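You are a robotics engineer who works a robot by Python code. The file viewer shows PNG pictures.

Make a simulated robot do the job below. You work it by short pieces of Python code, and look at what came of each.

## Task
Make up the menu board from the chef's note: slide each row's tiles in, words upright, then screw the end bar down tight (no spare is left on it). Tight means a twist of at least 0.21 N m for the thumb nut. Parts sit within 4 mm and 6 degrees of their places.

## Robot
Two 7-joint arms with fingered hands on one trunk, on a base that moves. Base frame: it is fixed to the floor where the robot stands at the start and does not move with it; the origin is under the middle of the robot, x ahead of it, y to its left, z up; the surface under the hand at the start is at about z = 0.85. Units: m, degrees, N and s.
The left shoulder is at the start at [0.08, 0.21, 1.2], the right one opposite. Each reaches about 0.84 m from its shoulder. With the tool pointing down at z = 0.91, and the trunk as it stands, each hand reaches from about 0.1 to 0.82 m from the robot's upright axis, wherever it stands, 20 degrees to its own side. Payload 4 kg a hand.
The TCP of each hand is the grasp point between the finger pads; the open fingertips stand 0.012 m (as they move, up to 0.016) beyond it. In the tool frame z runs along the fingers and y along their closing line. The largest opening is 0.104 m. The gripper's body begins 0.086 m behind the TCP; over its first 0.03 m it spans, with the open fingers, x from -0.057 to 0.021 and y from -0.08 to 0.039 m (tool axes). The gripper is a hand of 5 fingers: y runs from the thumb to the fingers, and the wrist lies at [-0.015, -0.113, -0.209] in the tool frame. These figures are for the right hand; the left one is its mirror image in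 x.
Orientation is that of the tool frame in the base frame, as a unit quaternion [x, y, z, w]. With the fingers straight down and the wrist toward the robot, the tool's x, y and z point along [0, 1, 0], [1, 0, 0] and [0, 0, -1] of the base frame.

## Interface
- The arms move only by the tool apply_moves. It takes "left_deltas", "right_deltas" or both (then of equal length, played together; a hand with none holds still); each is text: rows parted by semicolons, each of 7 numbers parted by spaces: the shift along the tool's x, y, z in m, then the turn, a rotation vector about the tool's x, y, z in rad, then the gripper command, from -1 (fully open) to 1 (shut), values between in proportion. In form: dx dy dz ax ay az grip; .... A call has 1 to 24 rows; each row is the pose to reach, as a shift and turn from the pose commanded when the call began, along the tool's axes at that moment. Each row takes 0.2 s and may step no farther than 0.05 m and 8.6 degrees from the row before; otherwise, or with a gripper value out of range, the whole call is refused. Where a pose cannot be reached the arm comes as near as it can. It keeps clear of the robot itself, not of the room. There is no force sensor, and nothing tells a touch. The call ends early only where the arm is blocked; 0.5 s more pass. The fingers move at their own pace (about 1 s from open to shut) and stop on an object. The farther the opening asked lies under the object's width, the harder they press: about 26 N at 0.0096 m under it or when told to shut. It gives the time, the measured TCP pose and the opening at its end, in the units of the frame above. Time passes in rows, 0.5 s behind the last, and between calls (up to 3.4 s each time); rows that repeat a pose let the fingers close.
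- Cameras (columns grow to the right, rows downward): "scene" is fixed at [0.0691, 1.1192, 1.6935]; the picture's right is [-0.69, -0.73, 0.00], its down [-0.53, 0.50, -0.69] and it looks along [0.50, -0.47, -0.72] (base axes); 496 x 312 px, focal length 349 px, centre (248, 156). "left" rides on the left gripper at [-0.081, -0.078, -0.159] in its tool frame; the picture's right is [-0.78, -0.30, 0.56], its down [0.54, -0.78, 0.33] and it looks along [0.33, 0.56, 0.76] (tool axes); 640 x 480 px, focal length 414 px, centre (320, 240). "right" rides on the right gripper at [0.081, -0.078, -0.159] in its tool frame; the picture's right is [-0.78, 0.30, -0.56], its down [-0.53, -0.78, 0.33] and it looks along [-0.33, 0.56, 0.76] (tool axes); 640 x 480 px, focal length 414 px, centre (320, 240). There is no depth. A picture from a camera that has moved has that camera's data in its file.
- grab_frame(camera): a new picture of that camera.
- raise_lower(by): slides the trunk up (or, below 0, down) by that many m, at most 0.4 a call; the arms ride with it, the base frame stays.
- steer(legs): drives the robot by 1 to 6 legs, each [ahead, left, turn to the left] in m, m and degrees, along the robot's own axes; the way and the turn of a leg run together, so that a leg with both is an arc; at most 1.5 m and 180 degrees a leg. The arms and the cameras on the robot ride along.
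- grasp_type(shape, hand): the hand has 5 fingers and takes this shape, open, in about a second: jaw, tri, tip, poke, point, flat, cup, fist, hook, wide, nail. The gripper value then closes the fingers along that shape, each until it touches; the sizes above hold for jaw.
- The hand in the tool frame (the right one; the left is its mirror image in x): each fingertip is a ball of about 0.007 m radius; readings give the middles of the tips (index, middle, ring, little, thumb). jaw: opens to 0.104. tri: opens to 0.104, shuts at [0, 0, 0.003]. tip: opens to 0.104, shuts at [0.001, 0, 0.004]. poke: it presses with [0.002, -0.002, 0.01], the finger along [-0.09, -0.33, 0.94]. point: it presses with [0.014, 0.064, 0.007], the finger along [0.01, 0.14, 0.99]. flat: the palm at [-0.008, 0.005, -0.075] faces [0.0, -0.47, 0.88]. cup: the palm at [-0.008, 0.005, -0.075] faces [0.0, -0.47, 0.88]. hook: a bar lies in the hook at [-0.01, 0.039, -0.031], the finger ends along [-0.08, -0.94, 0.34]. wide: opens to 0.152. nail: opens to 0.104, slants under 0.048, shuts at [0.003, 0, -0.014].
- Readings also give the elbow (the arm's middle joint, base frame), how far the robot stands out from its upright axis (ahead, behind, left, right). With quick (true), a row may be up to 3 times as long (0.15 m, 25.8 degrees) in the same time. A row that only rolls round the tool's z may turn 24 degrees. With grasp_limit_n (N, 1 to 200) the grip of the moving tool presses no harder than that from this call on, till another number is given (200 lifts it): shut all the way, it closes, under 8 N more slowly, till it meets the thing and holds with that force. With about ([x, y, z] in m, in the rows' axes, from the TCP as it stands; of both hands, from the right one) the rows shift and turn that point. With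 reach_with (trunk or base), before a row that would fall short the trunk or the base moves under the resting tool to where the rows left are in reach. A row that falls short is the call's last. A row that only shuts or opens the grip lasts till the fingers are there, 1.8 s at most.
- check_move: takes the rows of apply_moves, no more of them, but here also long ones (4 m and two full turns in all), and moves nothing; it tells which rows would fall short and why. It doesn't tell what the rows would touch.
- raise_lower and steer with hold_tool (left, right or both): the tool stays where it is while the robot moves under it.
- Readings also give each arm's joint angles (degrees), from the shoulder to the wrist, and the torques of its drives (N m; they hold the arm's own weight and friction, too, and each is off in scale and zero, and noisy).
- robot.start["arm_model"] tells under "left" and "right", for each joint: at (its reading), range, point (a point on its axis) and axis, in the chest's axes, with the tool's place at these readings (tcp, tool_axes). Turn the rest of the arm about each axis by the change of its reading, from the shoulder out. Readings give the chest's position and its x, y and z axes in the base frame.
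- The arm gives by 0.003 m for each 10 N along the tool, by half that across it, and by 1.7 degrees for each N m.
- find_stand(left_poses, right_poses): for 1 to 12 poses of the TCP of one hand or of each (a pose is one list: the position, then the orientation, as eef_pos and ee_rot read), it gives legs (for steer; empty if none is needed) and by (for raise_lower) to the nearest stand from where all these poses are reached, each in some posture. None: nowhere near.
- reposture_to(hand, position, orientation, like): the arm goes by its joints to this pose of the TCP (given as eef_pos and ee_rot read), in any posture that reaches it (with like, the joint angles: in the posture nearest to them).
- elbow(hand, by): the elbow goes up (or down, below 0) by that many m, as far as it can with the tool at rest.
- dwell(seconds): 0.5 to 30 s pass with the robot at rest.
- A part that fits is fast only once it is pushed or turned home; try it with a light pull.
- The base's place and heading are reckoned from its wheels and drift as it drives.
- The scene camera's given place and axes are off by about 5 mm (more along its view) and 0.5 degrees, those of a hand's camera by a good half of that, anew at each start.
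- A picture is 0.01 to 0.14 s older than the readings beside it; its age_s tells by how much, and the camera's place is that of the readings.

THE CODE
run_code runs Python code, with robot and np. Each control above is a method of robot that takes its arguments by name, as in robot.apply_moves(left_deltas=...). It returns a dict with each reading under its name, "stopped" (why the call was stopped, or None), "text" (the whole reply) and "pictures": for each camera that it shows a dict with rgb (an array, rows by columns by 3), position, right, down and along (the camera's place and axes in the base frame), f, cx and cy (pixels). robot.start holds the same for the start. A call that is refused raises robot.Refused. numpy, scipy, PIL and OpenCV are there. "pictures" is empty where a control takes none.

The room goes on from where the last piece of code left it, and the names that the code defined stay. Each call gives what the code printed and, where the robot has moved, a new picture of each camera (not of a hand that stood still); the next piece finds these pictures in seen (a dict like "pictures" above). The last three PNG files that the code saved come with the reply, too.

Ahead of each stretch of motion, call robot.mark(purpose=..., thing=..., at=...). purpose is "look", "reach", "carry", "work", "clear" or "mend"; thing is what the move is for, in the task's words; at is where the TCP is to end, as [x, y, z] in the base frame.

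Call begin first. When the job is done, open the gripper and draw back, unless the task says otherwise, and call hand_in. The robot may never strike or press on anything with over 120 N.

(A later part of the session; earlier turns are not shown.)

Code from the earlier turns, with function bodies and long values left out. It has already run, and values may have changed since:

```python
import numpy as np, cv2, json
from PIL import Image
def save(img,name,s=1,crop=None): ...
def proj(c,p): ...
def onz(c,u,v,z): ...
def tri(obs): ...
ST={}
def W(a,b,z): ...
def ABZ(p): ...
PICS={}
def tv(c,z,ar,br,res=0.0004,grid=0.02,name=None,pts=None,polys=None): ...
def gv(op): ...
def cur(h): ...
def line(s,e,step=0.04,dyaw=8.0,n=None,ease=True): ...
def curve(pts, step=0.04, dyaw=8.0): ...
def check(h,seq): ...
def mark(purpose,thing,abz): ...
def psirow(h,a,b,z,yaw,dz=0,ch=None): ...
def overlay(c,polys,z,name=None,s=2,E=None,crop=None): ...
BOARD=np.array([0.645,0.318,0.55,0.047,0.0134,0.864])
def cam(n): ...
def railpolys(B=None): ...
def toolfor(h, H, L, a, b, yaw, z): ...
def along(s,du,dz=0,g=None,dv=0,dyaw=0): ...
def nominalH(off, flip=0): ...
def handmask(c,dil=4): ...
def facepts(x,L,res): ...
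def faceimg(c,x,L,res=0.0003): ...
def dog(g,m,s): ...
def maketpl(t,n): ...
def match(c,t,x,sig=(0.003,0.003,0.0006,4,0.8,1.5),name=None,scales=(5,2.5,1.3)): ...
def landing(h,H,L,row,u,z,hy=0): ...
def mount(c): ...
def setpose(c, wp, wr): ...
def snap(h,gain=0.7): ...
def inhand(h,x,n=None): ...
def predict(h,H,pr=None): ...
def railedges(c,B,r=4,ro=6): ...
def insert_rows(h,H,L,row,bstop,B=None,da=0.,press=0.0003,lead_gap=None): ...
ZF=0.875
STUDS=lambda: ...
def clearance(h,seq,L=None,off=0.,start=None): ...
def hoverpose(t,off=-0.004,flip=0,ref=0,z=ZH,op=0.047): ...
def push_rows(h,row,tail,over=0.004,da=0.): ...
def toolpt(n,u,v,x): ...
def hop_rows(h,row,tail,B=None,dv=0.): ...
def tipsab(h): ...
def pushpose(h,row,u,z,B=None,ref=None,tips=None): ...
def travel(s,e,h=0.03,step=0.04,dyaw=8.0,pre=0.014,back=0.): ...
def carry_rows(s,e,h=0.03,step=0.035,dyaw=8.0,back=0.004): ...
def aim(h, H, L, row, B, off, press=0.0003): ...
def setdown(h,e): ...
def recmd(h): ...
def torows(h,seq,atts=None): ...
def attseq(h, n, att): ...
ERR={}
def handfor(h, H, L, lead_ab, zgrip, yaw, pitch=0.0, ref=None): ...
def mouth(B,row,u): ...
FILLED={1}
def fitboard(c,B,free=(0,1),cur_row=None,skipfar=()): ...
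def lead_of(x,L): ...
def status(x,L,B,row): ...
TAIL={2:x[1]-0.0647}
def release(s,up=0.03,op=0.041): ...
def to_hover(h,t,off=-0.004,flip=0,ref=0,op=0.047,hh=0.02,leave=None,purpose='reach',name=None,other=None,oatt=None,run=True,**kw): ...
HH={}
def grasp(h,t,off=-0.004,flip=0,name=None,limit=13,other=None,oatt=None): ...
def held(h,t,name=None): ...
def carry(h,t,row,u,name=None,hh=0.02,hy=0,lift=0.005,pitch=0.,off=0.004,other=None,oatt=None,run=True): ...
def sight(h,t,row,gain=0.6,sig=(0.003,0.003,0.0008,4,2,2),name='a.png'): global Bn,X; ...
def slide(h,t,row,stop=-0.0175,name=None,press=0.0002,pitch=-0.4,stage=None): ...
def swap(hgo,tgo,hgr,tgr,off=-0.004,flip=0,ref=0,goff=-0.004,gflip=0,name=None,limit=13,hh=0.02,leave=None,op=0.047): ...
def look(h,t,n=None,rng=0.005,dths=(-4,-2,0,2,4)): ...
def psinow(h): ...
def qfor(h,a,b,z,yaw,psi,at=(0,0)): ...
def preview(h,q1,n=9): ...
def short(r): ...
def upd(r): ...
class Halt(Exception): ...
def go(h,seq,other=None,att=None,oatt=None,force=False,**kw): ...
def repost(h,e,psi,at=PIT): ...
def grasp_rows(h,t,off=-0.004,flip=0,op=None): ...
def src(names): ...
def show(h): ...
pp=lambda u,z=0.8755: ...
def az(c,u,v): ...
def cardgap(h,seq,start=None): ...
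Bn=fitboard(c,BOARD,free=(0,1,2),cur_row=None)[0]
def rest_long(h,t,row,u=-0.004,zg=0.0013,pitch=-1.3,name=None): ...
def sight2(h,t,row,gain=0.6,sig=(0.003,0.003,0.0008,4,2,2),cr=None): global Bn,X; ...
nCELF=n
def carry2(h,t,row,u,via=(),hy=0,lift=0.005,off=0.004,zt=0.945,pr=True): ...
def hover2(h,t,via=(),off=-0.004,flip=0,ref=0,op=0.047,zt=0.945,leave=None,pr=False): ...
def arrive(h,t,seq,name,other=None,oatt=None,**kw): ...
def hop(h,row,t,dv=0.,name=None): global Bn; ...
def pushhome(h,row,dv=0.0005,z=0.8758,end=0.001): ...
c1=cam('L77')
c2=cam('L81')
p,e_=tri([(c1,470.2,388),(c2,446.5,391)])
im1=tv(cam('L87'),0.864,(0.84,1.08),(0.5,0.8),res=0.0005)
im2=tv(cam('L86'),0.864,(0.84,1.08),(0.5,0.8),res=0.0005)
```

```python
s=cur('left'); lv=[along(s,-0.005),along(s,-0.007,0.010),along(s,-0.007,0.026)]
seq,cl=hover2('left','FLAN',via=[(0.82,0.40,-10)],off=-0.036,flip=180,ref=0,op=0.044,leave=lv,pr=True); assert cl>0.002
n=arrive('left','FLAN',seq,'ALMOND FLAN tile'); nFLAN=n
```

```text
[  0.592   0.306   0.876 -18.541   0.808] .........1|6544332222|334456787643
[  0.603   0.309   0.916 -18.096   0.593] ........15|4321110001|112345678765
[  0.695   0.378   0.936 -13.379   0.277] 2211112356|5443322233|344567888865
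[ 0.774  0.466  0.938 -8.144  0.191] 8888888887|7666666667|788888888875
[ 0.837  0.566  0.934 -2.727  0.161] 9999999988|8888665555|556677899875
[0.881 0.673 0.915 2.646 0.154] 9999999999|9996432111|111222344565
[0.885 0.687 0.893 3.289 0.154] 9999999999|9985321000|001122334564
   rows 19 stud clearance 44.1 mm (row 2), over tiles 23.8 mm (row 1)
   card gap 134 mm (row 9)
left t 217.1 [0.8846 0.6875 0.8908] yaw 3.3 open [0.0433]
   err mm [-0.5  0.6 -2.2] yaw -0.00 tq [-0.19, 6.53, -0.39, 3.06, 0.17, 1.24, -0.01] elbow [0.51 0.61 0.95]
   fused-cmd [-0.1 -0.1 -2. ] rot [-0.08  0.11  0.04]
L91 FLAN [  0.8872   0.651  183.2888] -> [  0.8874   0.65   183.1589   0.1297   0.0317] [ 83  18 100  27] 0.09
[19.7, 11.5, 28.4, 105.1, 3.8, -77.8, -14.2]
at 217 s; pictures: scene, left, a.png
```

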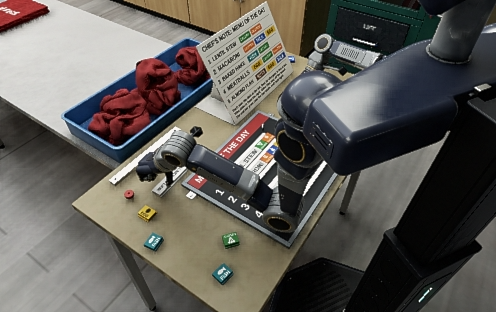

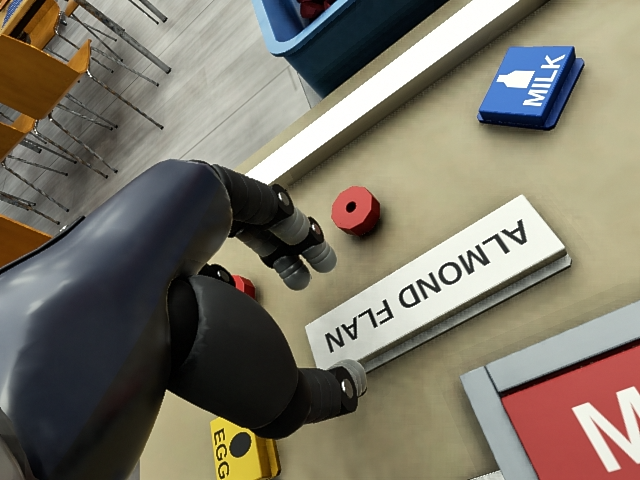

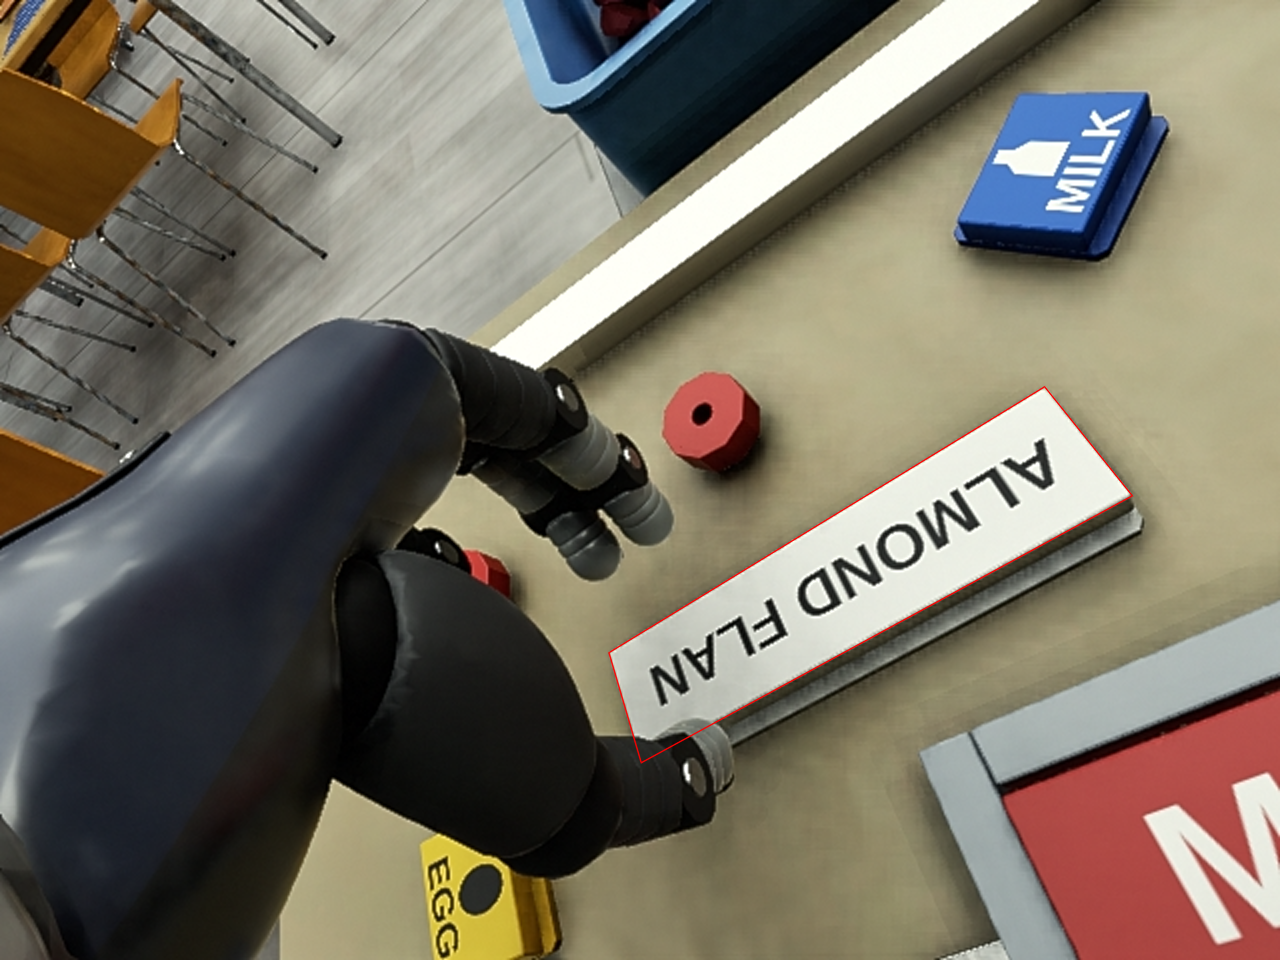

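```python
c=cam(nFLAN); look('left','MILK_F',nFLAN)
c87=cam('L87'); uv=proj(c87,W(0.954,0.682,0.864)); print(uv)
p,e_=tri([(c,351.2,206.8),(c87,*uv)]); print('nut1 top hole',ABZ(p),e_)
for z in (0.862,0.864,0.866): print(z,ABZ(onz(c,351.2,206.8,z)),ABZ(onz(cam('L77'),470.4,388.2,z)))
tv(c,0.8645,(0.85,1.06),(0.5,0.76),res=0.00025,grid=0.01,name='a.png');
```

```text
L91 MILK_F [ 0.9625  0.5564 40.5104] -> [ 0.9632  0.5553 40.2931  0.0395  0.0315] [28 25 31 25] 0.2
[ 10.5807 231.3148]
nut1 top hole [0.9422 0.6632 0.8712] [array([0.1, 6.8]), array([-0.2, -2.9])]
0.862 [0.9536 0.6651 0.862 ] [0.9439 0.7651 0.862 ]
0.864 [0.952  0.6644 0.864 ] [0.9442 0.7646 0.864 ]
0.866 [0.9505 0.6637 0.866 ] [0.9445 0.7641 0.866 ]
at 217 s; pictures: a.png
```

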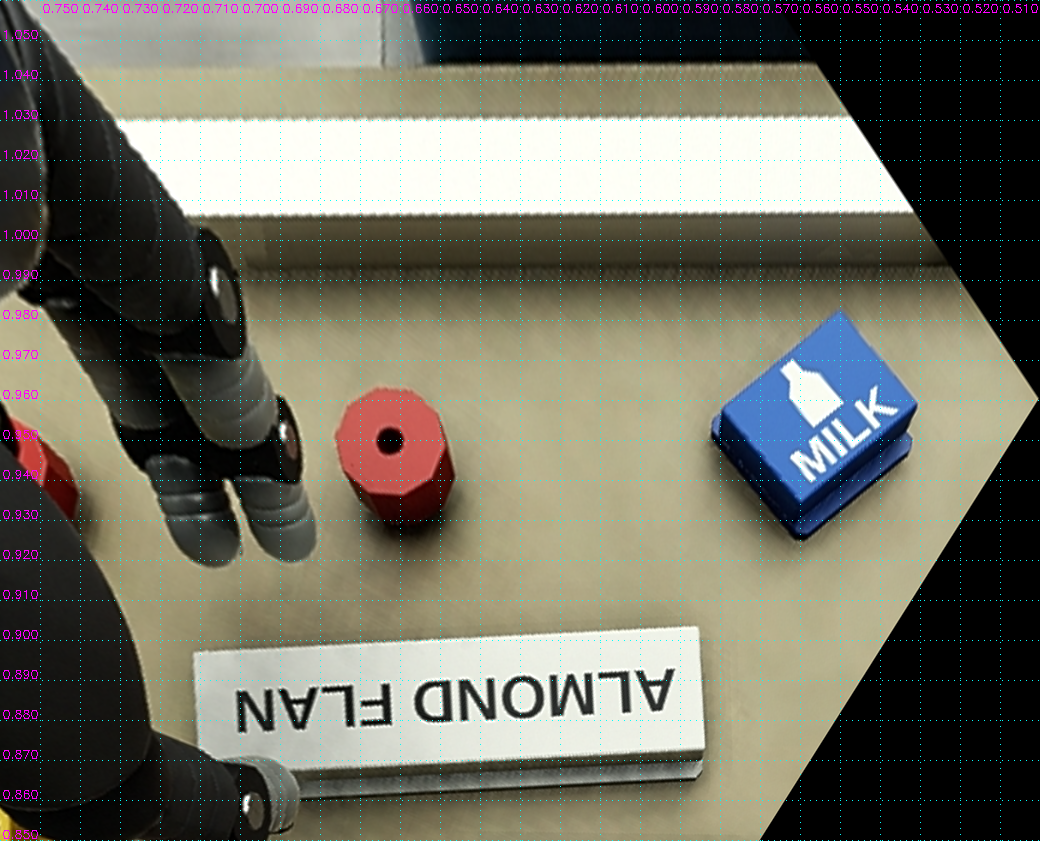

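```python
h='left'; X=grasp(h,'FLAN',-0.038,180,name='ALMOND FLAN tile',limit=200)
L=0.13; s0=cur(h)
e,at=handfor(h,HH[h],L,mouth(BOARD,5,-0.013),ZF+0.010,BOARD[2],0,ref=-180); print(e,at)
path=[along(s0,0,0.005),along(s0,0,0.016)]
path+=curve([path[-1],np.r_[s0[:2],0.95,s0[3]-3,1],np.r_[0.97,0.56,0.955,-55,1],np.r_[0.80,0.40,0.955,-125,1],np.r_[e[:2],0.94,e[3],1],along(e,-0.003,0.012)],0.036,8.2)+[along(e,-0.001,0.004),e]
for q in path[::3]: print(q.round(3),psirow(h,*q[:4]))
sr=cur('right'); oth=carry_rows(sr,np.r_[0.60,-0.07,0.94,0,sr[4]],0.0,0.03,back=0)[:-2]; oth[-1][2]=0.94
oth=[along(sr,0,0.005),along(sr,0,0.016)]; oth+=curve([oth[-1],np.r_[sr[:2],0.94,sr[3],1],np.r_[0.60,-0.07,0.94,0,1]],0.03,7)
print(len(path),len(oth)); print(cardgap(h,path),clearance(h,path,L,-0.038),cardgap('right',oth)); r=check(h,path+[along(e,0.075,-0.009)])
```

```text
left t 219.3 [0.8856 0.6892 0.8654] yaw 3.3 open [0.0278]
   err mm [0.2 1.3 1.1] yaw 0.13 tq [0.2, 6.38, -0.24, 3.1, 0.3, 1.27, -0.09] elbow [0.5  0.61 0.95]
   fused-cmd [0.4 0.8 0.8] rot [-0.09  0.12  0.18]
match FLAN [  0.8865   0.6502   0.8614 183.7381  -0.0451  -0.0946] ncc 0.997 seen 0.88
   in hand [-0.0381 -0.0013  0.0033] [[-0.0086, 0.0192, 0.0043], [0.0089, 0.0183, 0.0034], [0.0, -0.0219, 0.0034]]
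[   0.5475    0.205     0.8883 -180.0682    1.    ] [ 1.5345 -0.0713]
[0.886 0.688 0.87  3.251 1.   ] 9999999999|9973200000|001122344554
[ 0.893  0.668  0.916 -6.964  1.   ] 9999999999|9998543221|111222344565
[  0.894   0.614   0.937 -30.871   1.   ] 6655555566|7789976544|433444556676
[  0.876   0.556   0.945 -54.778   1.   ] 3222222233|4567899876|666666778876
[  0.842   0.496   0.948 -78.685   1.   ] 0.......01|2345679999|999999999876
[   0.795    0.434    0.947 -102.591    1.   ] ..........|.023457899|999999999874
[   0.735    0.368    0.944 -126.498    1.   ] ..........|..01345789|999999999863
[   0.661    0.299    0.937 -150.302    1.   ] ..........|...1234678|999999999753
[   0.582    0.231    0.922 -171.779    1.   ] ..........|..01234567|899999999742
[   0.547    0.204    0.892 -180.068    1.   ] ..........|0012345678|888888888642
29 15
   card gap 116 mm (row 15)
   rows 29 stud clearance 16.9 mm (row 27), over tiles 20.8 mm (row 26)
   card gap 110 mm (row 1)
0.11617547296192766 0.01689492603004262 0.10975612222129923
every row is in reach
left fingertips at the last pose, as now bent (base frame): [[0.453, 0.395, 0.876], [0.457, 0.379, 0.876], [0.487, 0.37, 0.937], [0.491, 0.358, 0.943], [0.495, 0.396, 0.875]]
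at 219 s; pictures: scene, left
```

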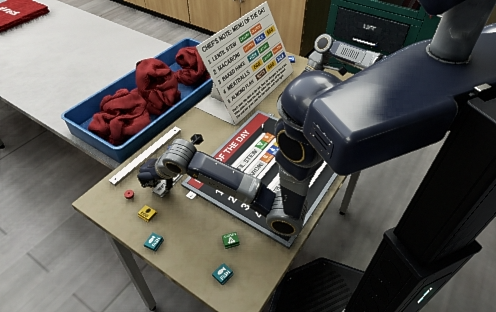

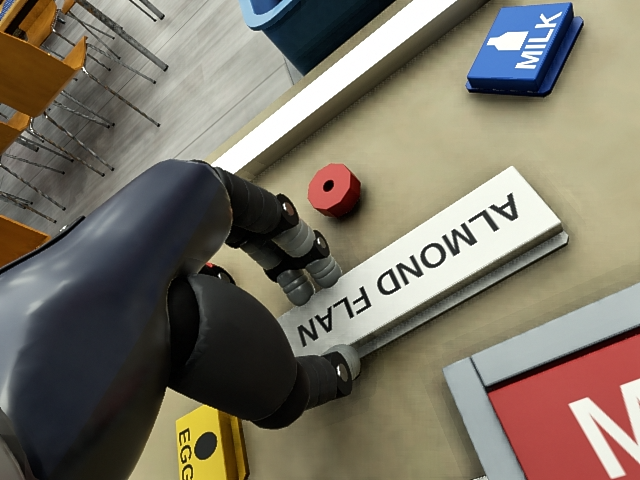

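```python
mark('carry','ALMOND FLAN tile',e); go(h,path,other=oth,att=(at,2,len(path)-3))
n=sight2(h,'FLAN',5,0.6,sig=(0.003,0.003,0.0008,4,3,2)); print(ST['left_joint angles'])
```

```text
left t 226.7 [0.5469 0.2055 0.8878] yaw 179.9 open [0.0231]
   err mm [-0.6  0.5 -0.5] yaw 0.01 tq [0.29, 12.3, 4.31, 2.25, 0.97, -0.13, -0.09] elbow [0.64 0.49 1.04]
right t 226.7 [ 0.5975 -0.0695  0.9383] yaw 0.1 open [0.025]
   err mm [-2.5  0.5 -1.7] yaw 0.10 tq [-2.13, 9.17, 1.34, 3.5, 0.69, 0.7, 0.09] elbow [0.23 0.05 1.04]
   fused-cmd [-0.1  0.4 -1. ] rot [-0.05 -0.1   0.  ]
board in this picture [0.6408 0.3212 0.4173] [10  2 15] rms 0.08
match FLAN [ 0.5476  0.2438  0.8811  1.2088 -4.5454  1.3514] ncc 0.990 seen 0.88
   front: -3.1 mm off line, -12.2 mm in, top z 0.8760; yaw 0.8 pitch -4.5 roll 1.4
[-13.0, 48.3, -45.0, 60.4, 71.0, -100.2, -91.0]
at 227 s; pictures: scene, right, left, a.png
```

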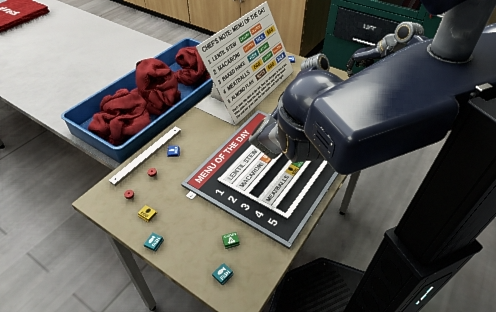

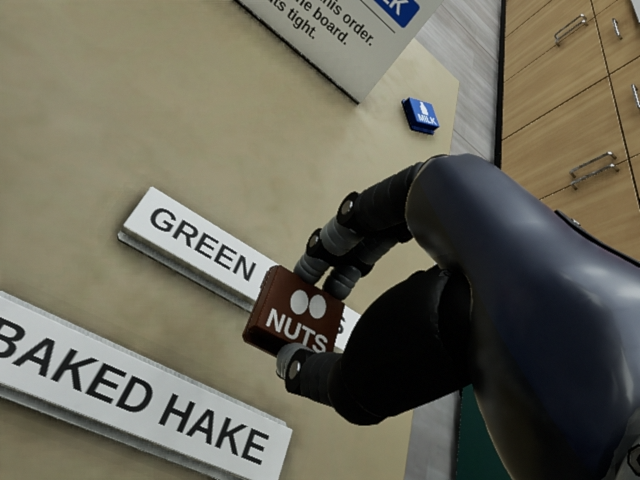

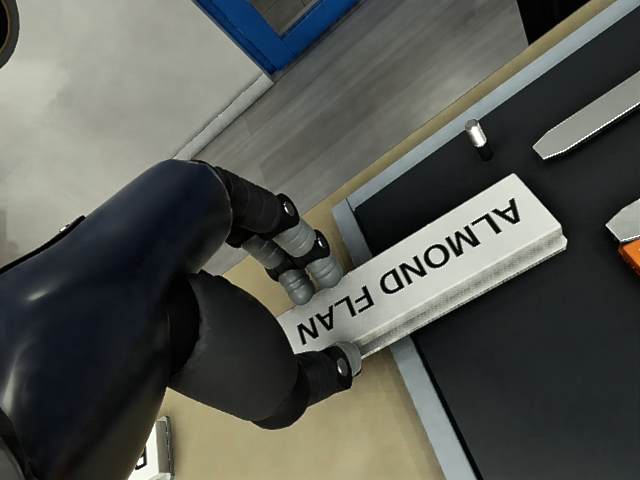

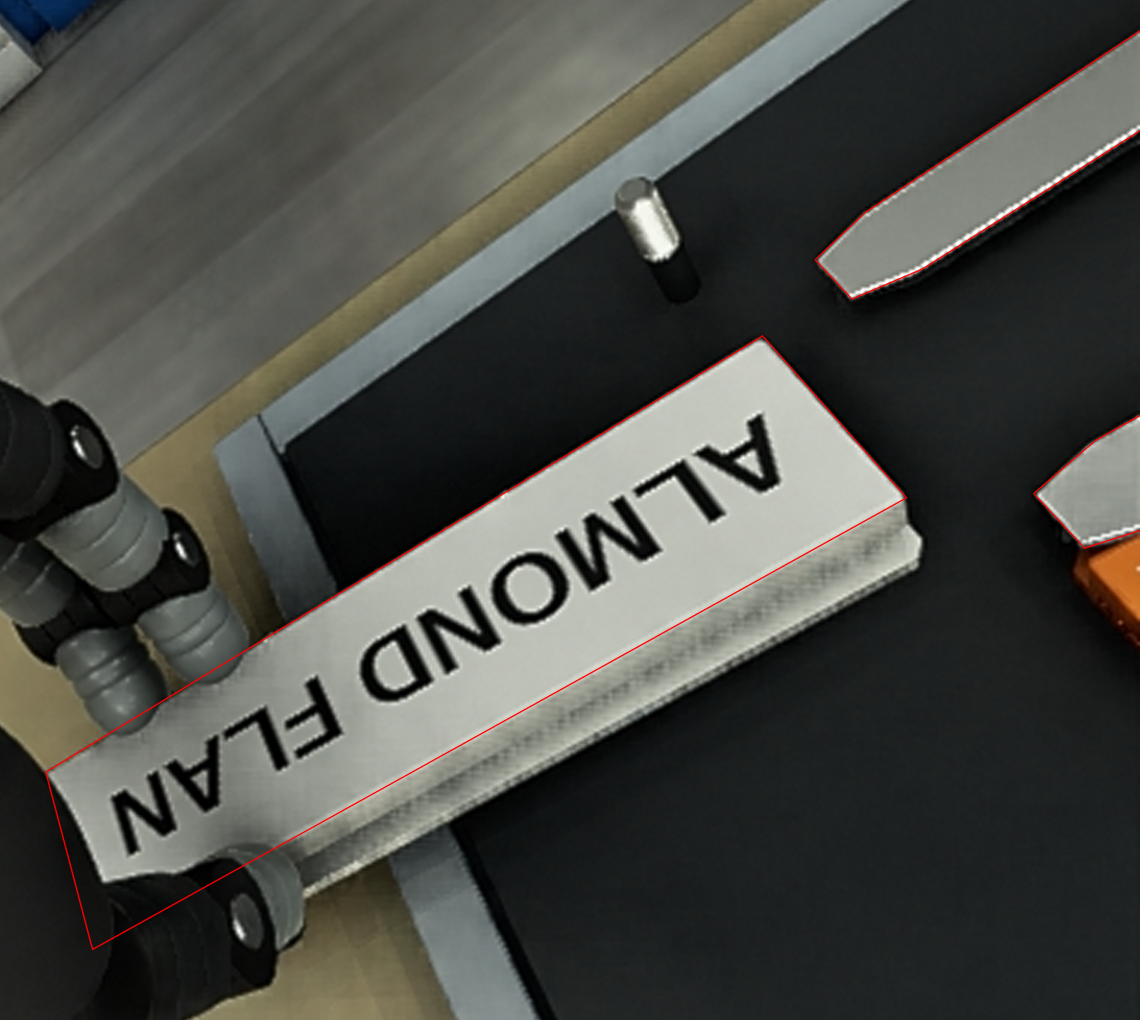

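```python
s=cur(h); e=along(s,0.007,0.8795-s[2],dv=0.0018); seq=[along(e,-0.005,0.004),along(e,-0.002,0.0007),e]
go(h,seq,att=((1.9,-0.5),0,1)); n=sight2(h,'FLAN',5,0)
```

```text
left t 227.6 [0.5484 0.2129 0.8806] yaw 179.9 open [0.0231]
   err mm [-0.8  0.7  1.1] yaw 0.01 tq [0.04, 12.48, 4.01, 2.06, 0.92, -0.09, -0.08] elbow [0.64 0.49 1.04]
board in this picture [0.6402 0.3214 0.4173] [14  4 15] rms 0.20
match FLAN [ 0.5487  0.2512  0.8759  1.2852 -0.7708  0.5999] ncc 0.993 seen 0.89
   front: -1.4 mm off line, -4.9 mm in, top z 0.8750; yaw 0.9 pitch -0.8 roll 0.6
at 228 s; pictures: scene, left, a.png
```

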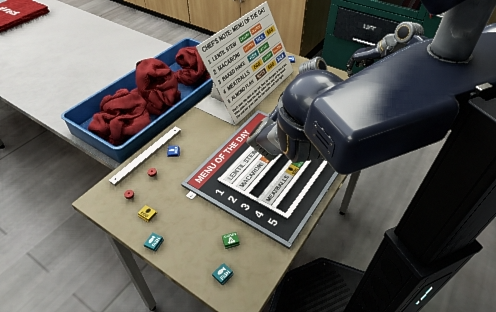

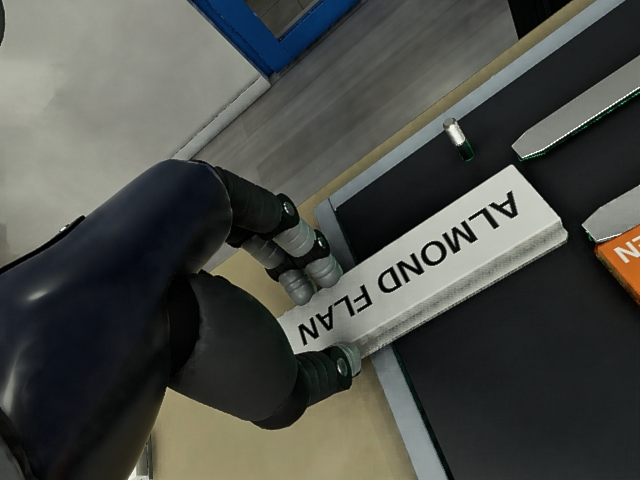

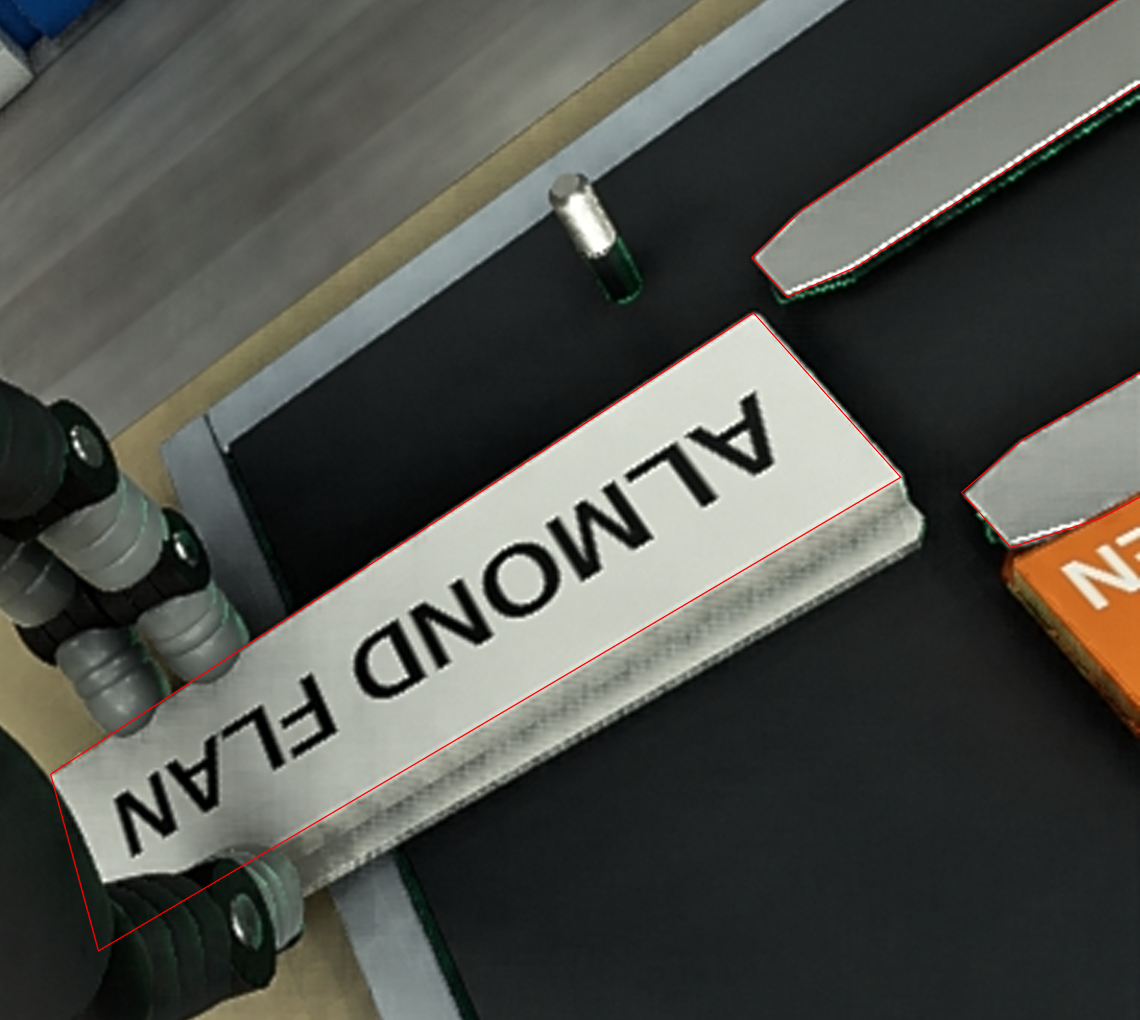

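```python
s=cur(h); e=along(s,0,-0.0002,dv=0.0001,dyaw=-0.8)
mark('work','ALMOND FLAN tile',np.r_[e[0],0.285,e[2]])
go(h,[along(e,d) for d in (0.001,0.004,0.008,0.012,0.016)],att=((2.45,-0.5),0,0)); n=sight2(h,'FLAN',5,0)
ok=ERR[h][1]>-2.2 and abs(status(X,0.13,Bn,5))<0.0015 and lead_of(X,0.13)[1]-mouth(Bn,5,0)[1]>0.008; print(ok)
if ok:
    s=cur(h); du=0.285-s[1]; seq=line(s,along(s,du-0.010,-0.0007),0.010,ease=False)+[along(s,du-d,-0.0008) for d in (0.005,0.0015,0)]
    assert clearance(h,seq+release(seq[-1]))>0.002
    go(h,seq); n=sight2(h,'FLAN',5,0,cr=5); TAIL[5]=X[1]-0.1295/2; print(TAIL,(TAIL[5]-mouth(Bn,5,0)[1])*1e3)
```

```text
left t 229.0 [0.5472 0.2294 0.8825] yaw 179.2 open [0.0229]
   err mm [-1.9  1.2  3.2] yaw 0.09 tq [0.37, 11.98, 4.17, 2.08, 0.86, -0.31, -0.06] elbow [0.64 0.51 1.03]
board in this picture [0.6388 0.3218 0.4173] [22 14 11] rms 0.23
match FLAN [ 0.5481  0.2674  0.8775  0.3825 -1.0377  0.0414] ncc 0.993 seen 0.88
   front: 0.5 mm off line, 10.9 mm in, top z 0.8763; yaw -0.0 pitch -1.0 roll 0.0
   front: 0.5 mm off line, 10.9 mm in, top z 0.8763; yaw -0.0 pitch -1.0 roll 0.0
True
   rows 11 stud clearance -0.2 mm (row 9), over tiles 9000.0 mm (row None)
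Traceback (most recent call last):
  File "code128", line 8, in <module>
    assert clearance(h,seq+release(seq[-1]))>0.002
           ^^^^^^^^^^^^^^^^^^^^^^^^^^^^^^^^^^^^^^^
AssertionError
at 229 s; pictures: scene, left, a.png
```

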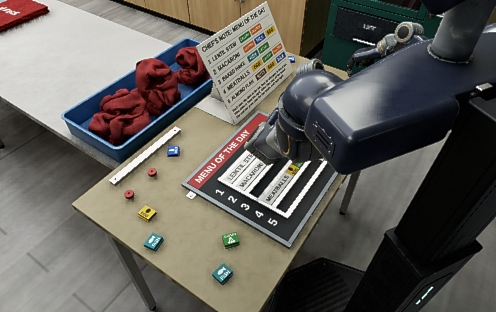

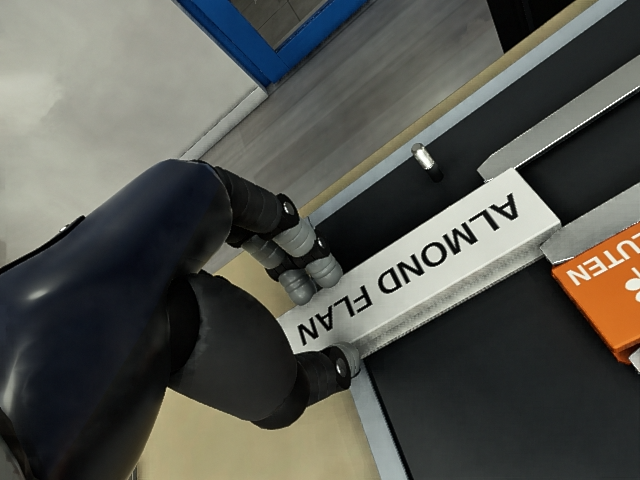

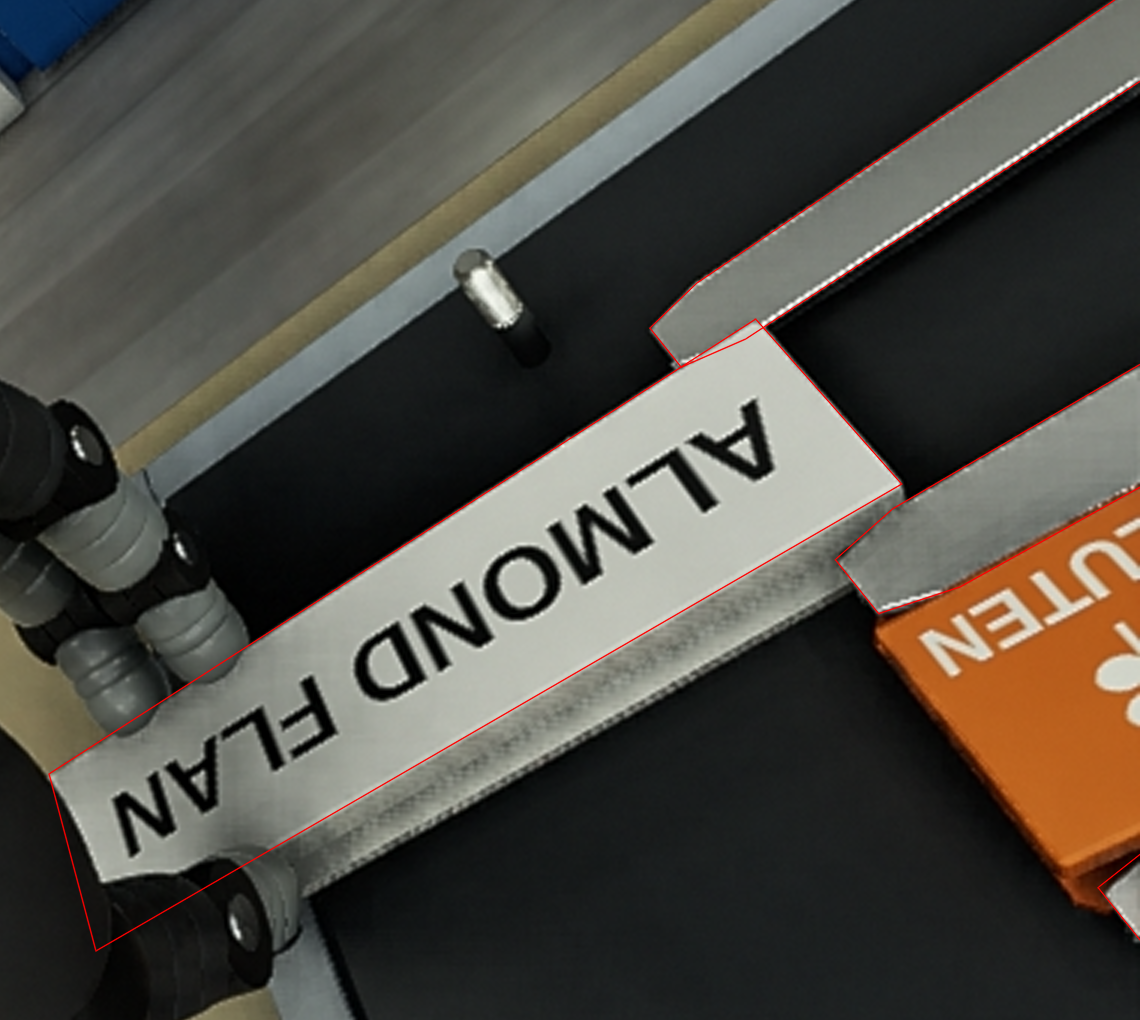

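```python
s=cur(h); du=0.2822-s[1]; seq=line(s,along(s,du-0.010,-0.0009),0.010,ease=False)+[along(s,du-d,-0.001) for d in (0.005,0.0015,0)]
assert clearance(h,seq+release(seq[-1]))>0.002
go(h,seq); n=sight2(h,'FLAN',5,0,cr=5); TAIL[5]=X[1]-0.1295/2; print(TAIL,(TAIL[5]-mouth(Bn,5,0)[1])*1e3)
```

```text
rows 11 stud clearance 2.5 mm (row 9), over tiles 9000.0 mm (row None)
left t 230.8 [0.5468 0.2838 0.8785] yaw 179.3 open [0.0229]
   err mm [-2.   1.6  0.2] yaw 0.18 tq [0.4, 9.75, 3.35, 1.86, 0.44, -0.48, -0.07] elbow [0.63 0.55 1.  ]
board in this picture [0.6393 0.3225 0.4173] [45  5 11] rms 0.74
match FLAN [0.548  0.3216 0.875  0.5838 0.0002 0.3123] ncc 0.993 seen 0.88
   front: 0.1 mm off line, 64.5 mm in, top z 0.8750; yaw 0.2 pitch 0.0 roll 0.3
{2: np.float64(0.28516327594544927), 4: np.float64(0.2890248908518263), 5: np.float64(0.256857035489236)} -65.02136121350227
at 231 s; pictures: scene, left, a.png
```

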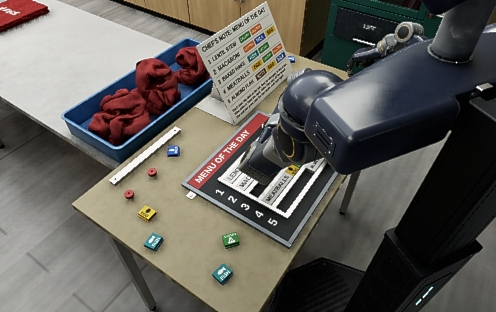

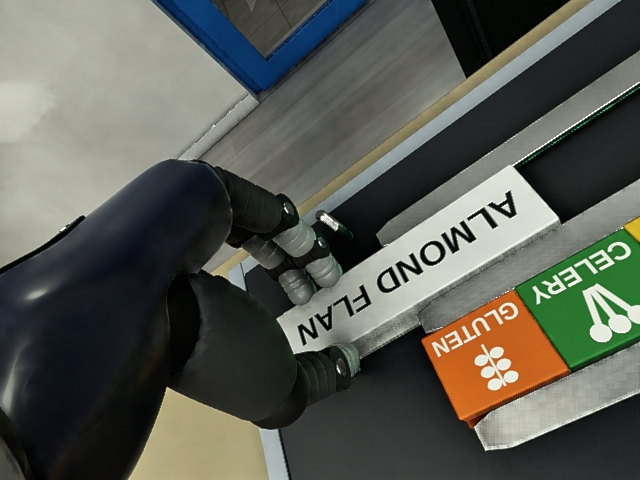

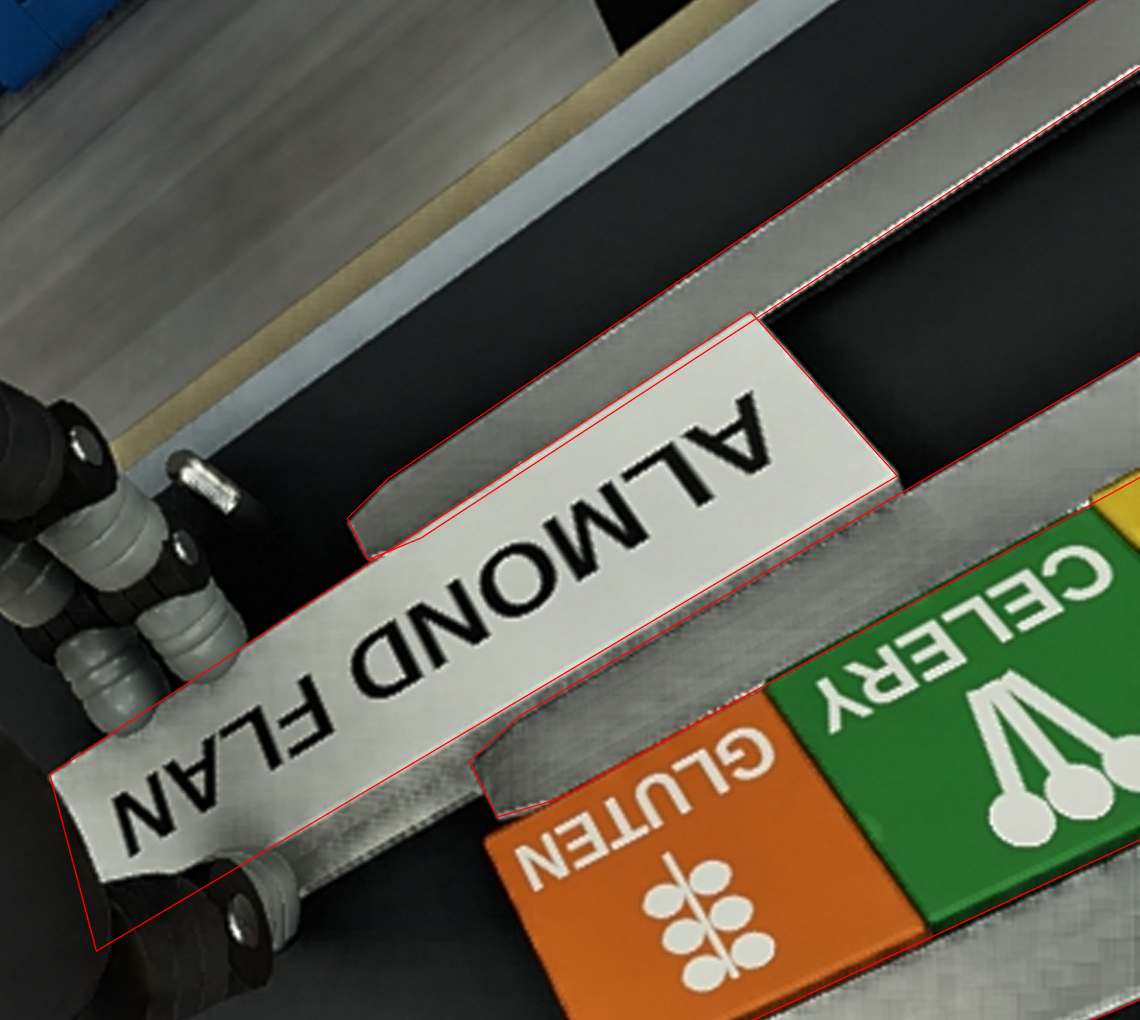

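```python
s=cur('left'); g_=gv(0.040)
lv=[along(s,-0.0005,0,g_),along(s,-0.003,0.008,g_),along(s,-0.005,0.024,g_)]
seq,cl=hover2('left','EGG_F',via=[(0.80,0.40,-140),(0.90,0.62,-90)],ref=-90,leave=lv,pr=True,zt=0.955); print(cl)
er,atr=handfor('right',HH['right'],0.04,mouth(BOARD,5,TAIL[5]-0.3212-0.009),ZF+0.005,BOARD[2],0,ref=0); sr=cur('right')
oth=travel(sr,er,0.0,0.03,back=0.004); k=len(seq)-len(oth); oth=[sr]*k+oth; print(len(seq),k,er,atr)
for i in range(k,len(seq),2): print(seq[i].round(2),oth[i].round(2))
r=check('left',seq); print(psinow('left'))
```

```text
[   0.549    0.282    0.878 -180.867    0.231] ..........|...0134567|999999999864
[   0.558    0.282    0.917 -179.275    0.193] ..........|....012456|899999999863
[   0.648    0.346    0.942 -161.143    0.129] ..........|.....01346|789999999863
[   0.729    0.426    0.949 -141.413    0.109] ..........|.....01345|789999999863
[   0.795    0.519    0.951 -121.754    0.1  ] ..........|.....01345|789999999753
[   0.84     0.623    0.948 -103.72     0.097] ..........|.....02346|766666777753
[  0.856   0.734   0.933 -90.043   0.096] ..........|....012344|433333344452
[  0.851   0.778   0.896 -87.192   0.096] ..........|...0123443|322222333443
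   rows 23 stud clearance 3.1 mm (row 1), over tiles 47.7 mm (row 6)
   card gap 162 mm (row 11)
0.0031321430642244734
23 9 [ 0.5491  0.2247  0.8831 -1.1157  1.    ] [1.6685 0.4865]
[   0.73    0.43    0.95 -141.41    0.11] [ 0.6  -0.06  0.94 -0.05  1.  ]
[   0.77    0.49    0.95 -128.22    0.1 ] [ 0.59 -0.    0.94 -0.26  1.  ]
[   0.81    0.55    0.95 -115.46    0.1 ] [ 0.58  0.05  0.94 -0.48  1.  ]
[   0.84    0.62    0.95 -103.72    0.1 ] [ 0.57  0.11  0.94 -0.69  1.  ]
[  0.85   0.7    0.94 -93.84   0.1 ] [ 0.56  0.16  0.93 -0.9   1.  ]
[  0.85   0.77   0.92 -87.55   0.1 ] [ 0.55  0.22  0.91 -1.09  1.  ]
[  0.85   0.78   0.9  -87.19   0.1 ] [ 0.55  0.22  0.89 -1.12  1.  ]
every row is in reach
left fingertips at the last pose, as now bent (base frame): [[0.66, 0.921, 0.891], [0.676, 0.926, 0.89], [0.686, 0.957, 0.959], [0.697, 0.961, 0.963], [0.657, 0.963, 0.89]]
30.0
at 231 s; pictures: scene
```

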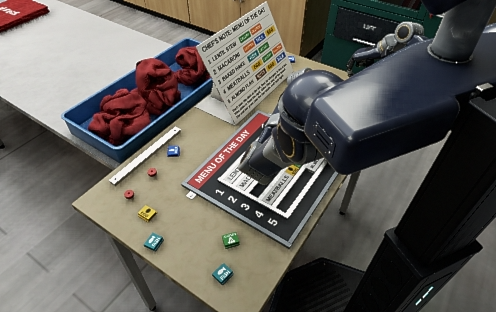

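```python
seq,cl=hover2('left','EGG_F',via=[(0.80,0.40,-125),(0.90,0.62,-85)],ref=-90,leave=lv,zt=0.955); assert cl>0.002
oth=travel(sr,er,0.0,0.03,back=0.004); k=len(seq)-len(oth); oth=[sr]*k+oth
n=arrive('left','EGG_F',seq,'EGG tile',other=oth,oatt=(atr,k,len(seq)-3)); import shutil; shutil.copy('a.png','b.png')
sight('right','NUTS',5)
```

```text
rows 23 stud clearance 3.1 mm (row 1), over tiles 47.7 mm (row 6)
   card gap 161 mm (row 11)
left t 237.5 [0.8494 0.7777 0.8925] yaw -87.1 open [0.0458]
   err mm [-1.5 -0.2 -0.5] yaw 0.08 tq [-0.19, 12.59, 4.9, 1.73, 0.96, -0.1, -0.02] elbow [0.57 0.84 1.05]
right t 237.5 [0.5488 0.225  0.8818] yaw -1.1 open [0.024]
   err mm [-0.3  0.3 -1.3] yaw -0.01 tq [-2.59, 2.36, -0.27, 5.28, -0.17, 0.78, 0.07] elbow [0.15 0.13 1.01]
   fused-cmd [-1.1  0.  -0.2] rot [-0.03 -0.1   0.14]
L97 EGG_F [  0.8549   0.7781 -87.1924] -> [  0.8549   0.7796 -87.2828   0.0395   0.0314] [27 23 16 19] 0.21
[93.7, 51.4, -56.0, 62.6, 79.5, -101.6, -95.5]
   fused-cmd [-1.2 -0.2 -0.8] rot [ 0.12  0.06 -0.07]
board in this picture [0.6388 0.3204 0.4173] [61 15 25] rms 0.31
match NUTS [ 0.5477  0.2284  0.8794 -0.2015  1.7998 -0.0272] ncc 0.991 seen 0.79
   front: 0.1 mm off line, -71.6 mm in, top z 0.8800; yaw -0.6 pitch 1.8 roll -0.0
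at 237 s; pictures: scene, right, left, b.png, a.png
```

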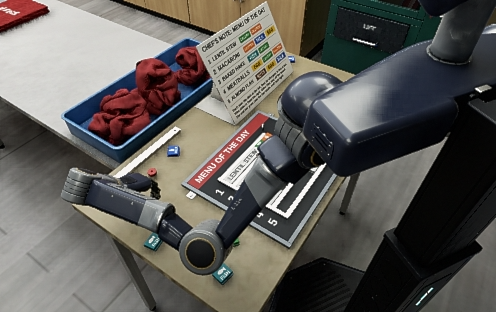

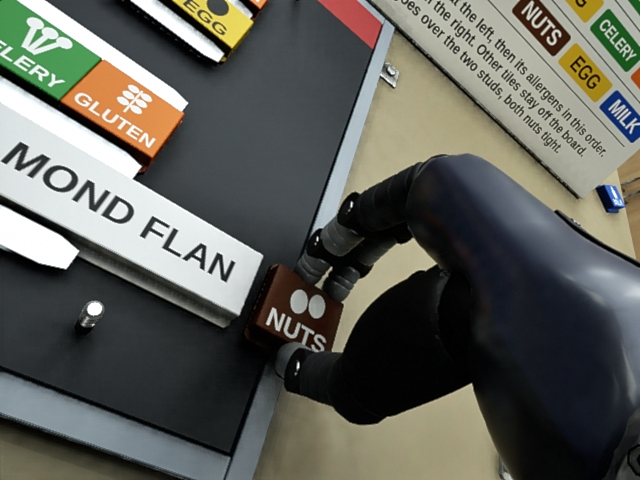

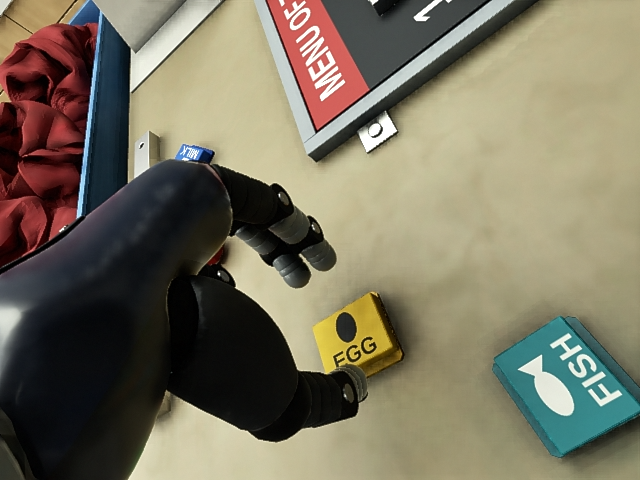

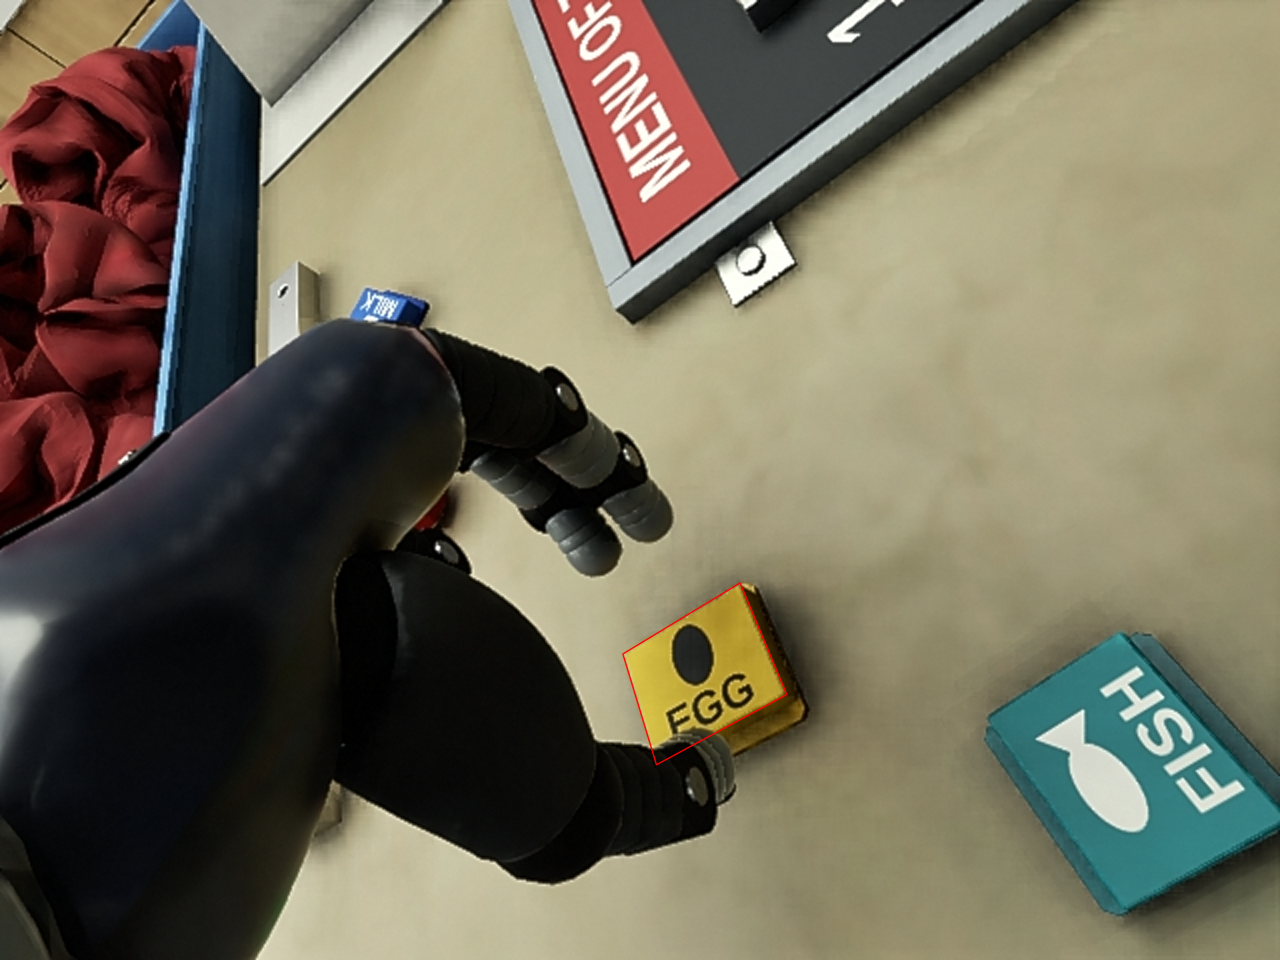

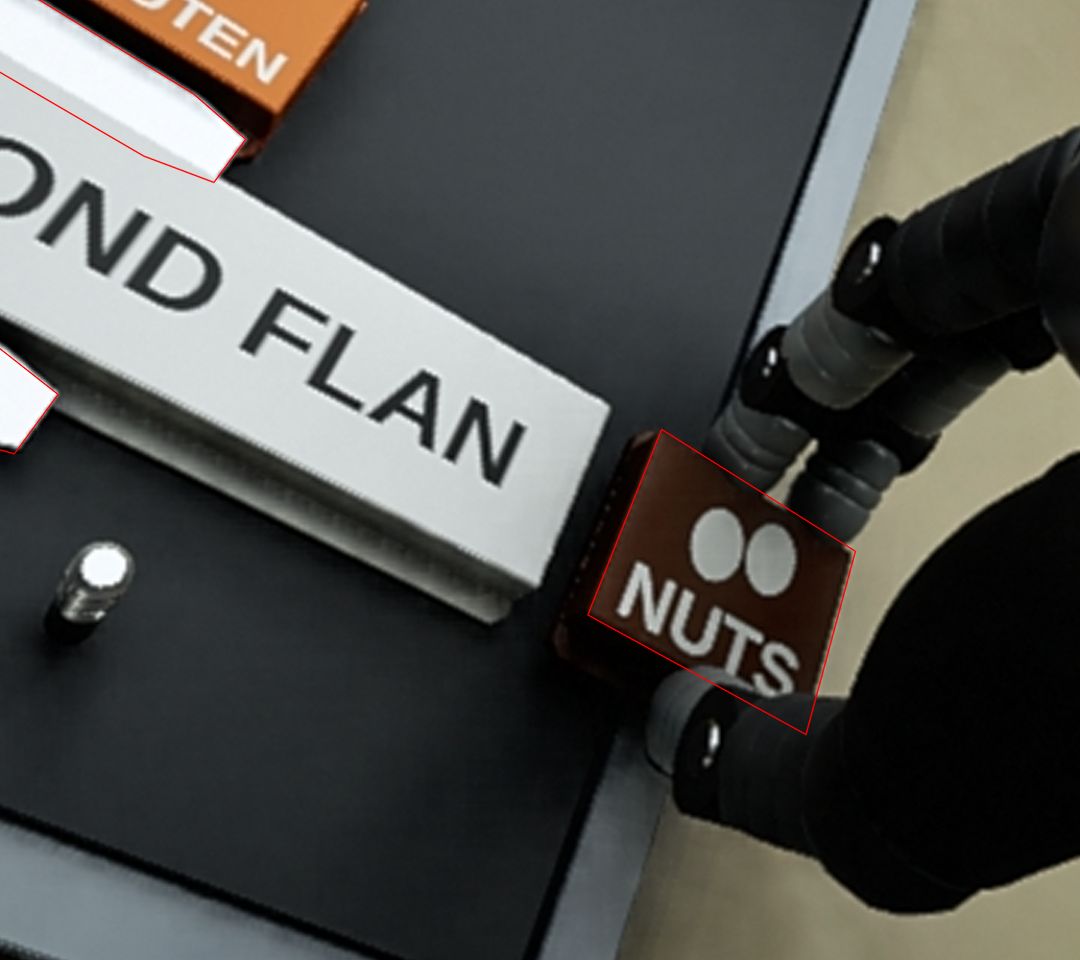

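```python
n=slide('right','NUTS',5,stop=-0.0305,name='NUTS tile',stage=0.012,press=-0.0002)
```

```text
correction [ 0.2  0.1 -4.1] yaw 0.68 att [ 1.7093 -1.636 ]
right t 239.0 [0.5499 0.2461 0.8787] yaw -0.4 open [0.024]
   err mm [1.5 0.6 0.2] yaw 0.03 tq [-2.15, 2.48, -0.39, 5.43, -0.34, 0.74, 0.08] elbow [0.16 0.12 1.01]
right t 240.9 [0.5482 0.2898 0.8794] yaw -0.4 open [0.024]
   err mm [0.2 0.6 0.9] yaw 0.03 tq [-2.77, 0.68, -0.99, 4.89, -0.62, 0.62, 0.13] elbow [0.18 0.13 0.99]
board in this picture [0.6375 0.3209 0.4173] [157  40  22] rms 0.75
match NUTS [0.5467 0.2936 0.8757 0.3618 0.0232 0.163 ] ncc 0.991 seen 0.79
   front: 0.7 mm off line, -6.9 mm in, top z 0.8758; yaw -0.1 pitch 0.0 roll 0.2
   tail -46.4 mm from the mouth
at 241 s; pictures: scene, right, a.png
```

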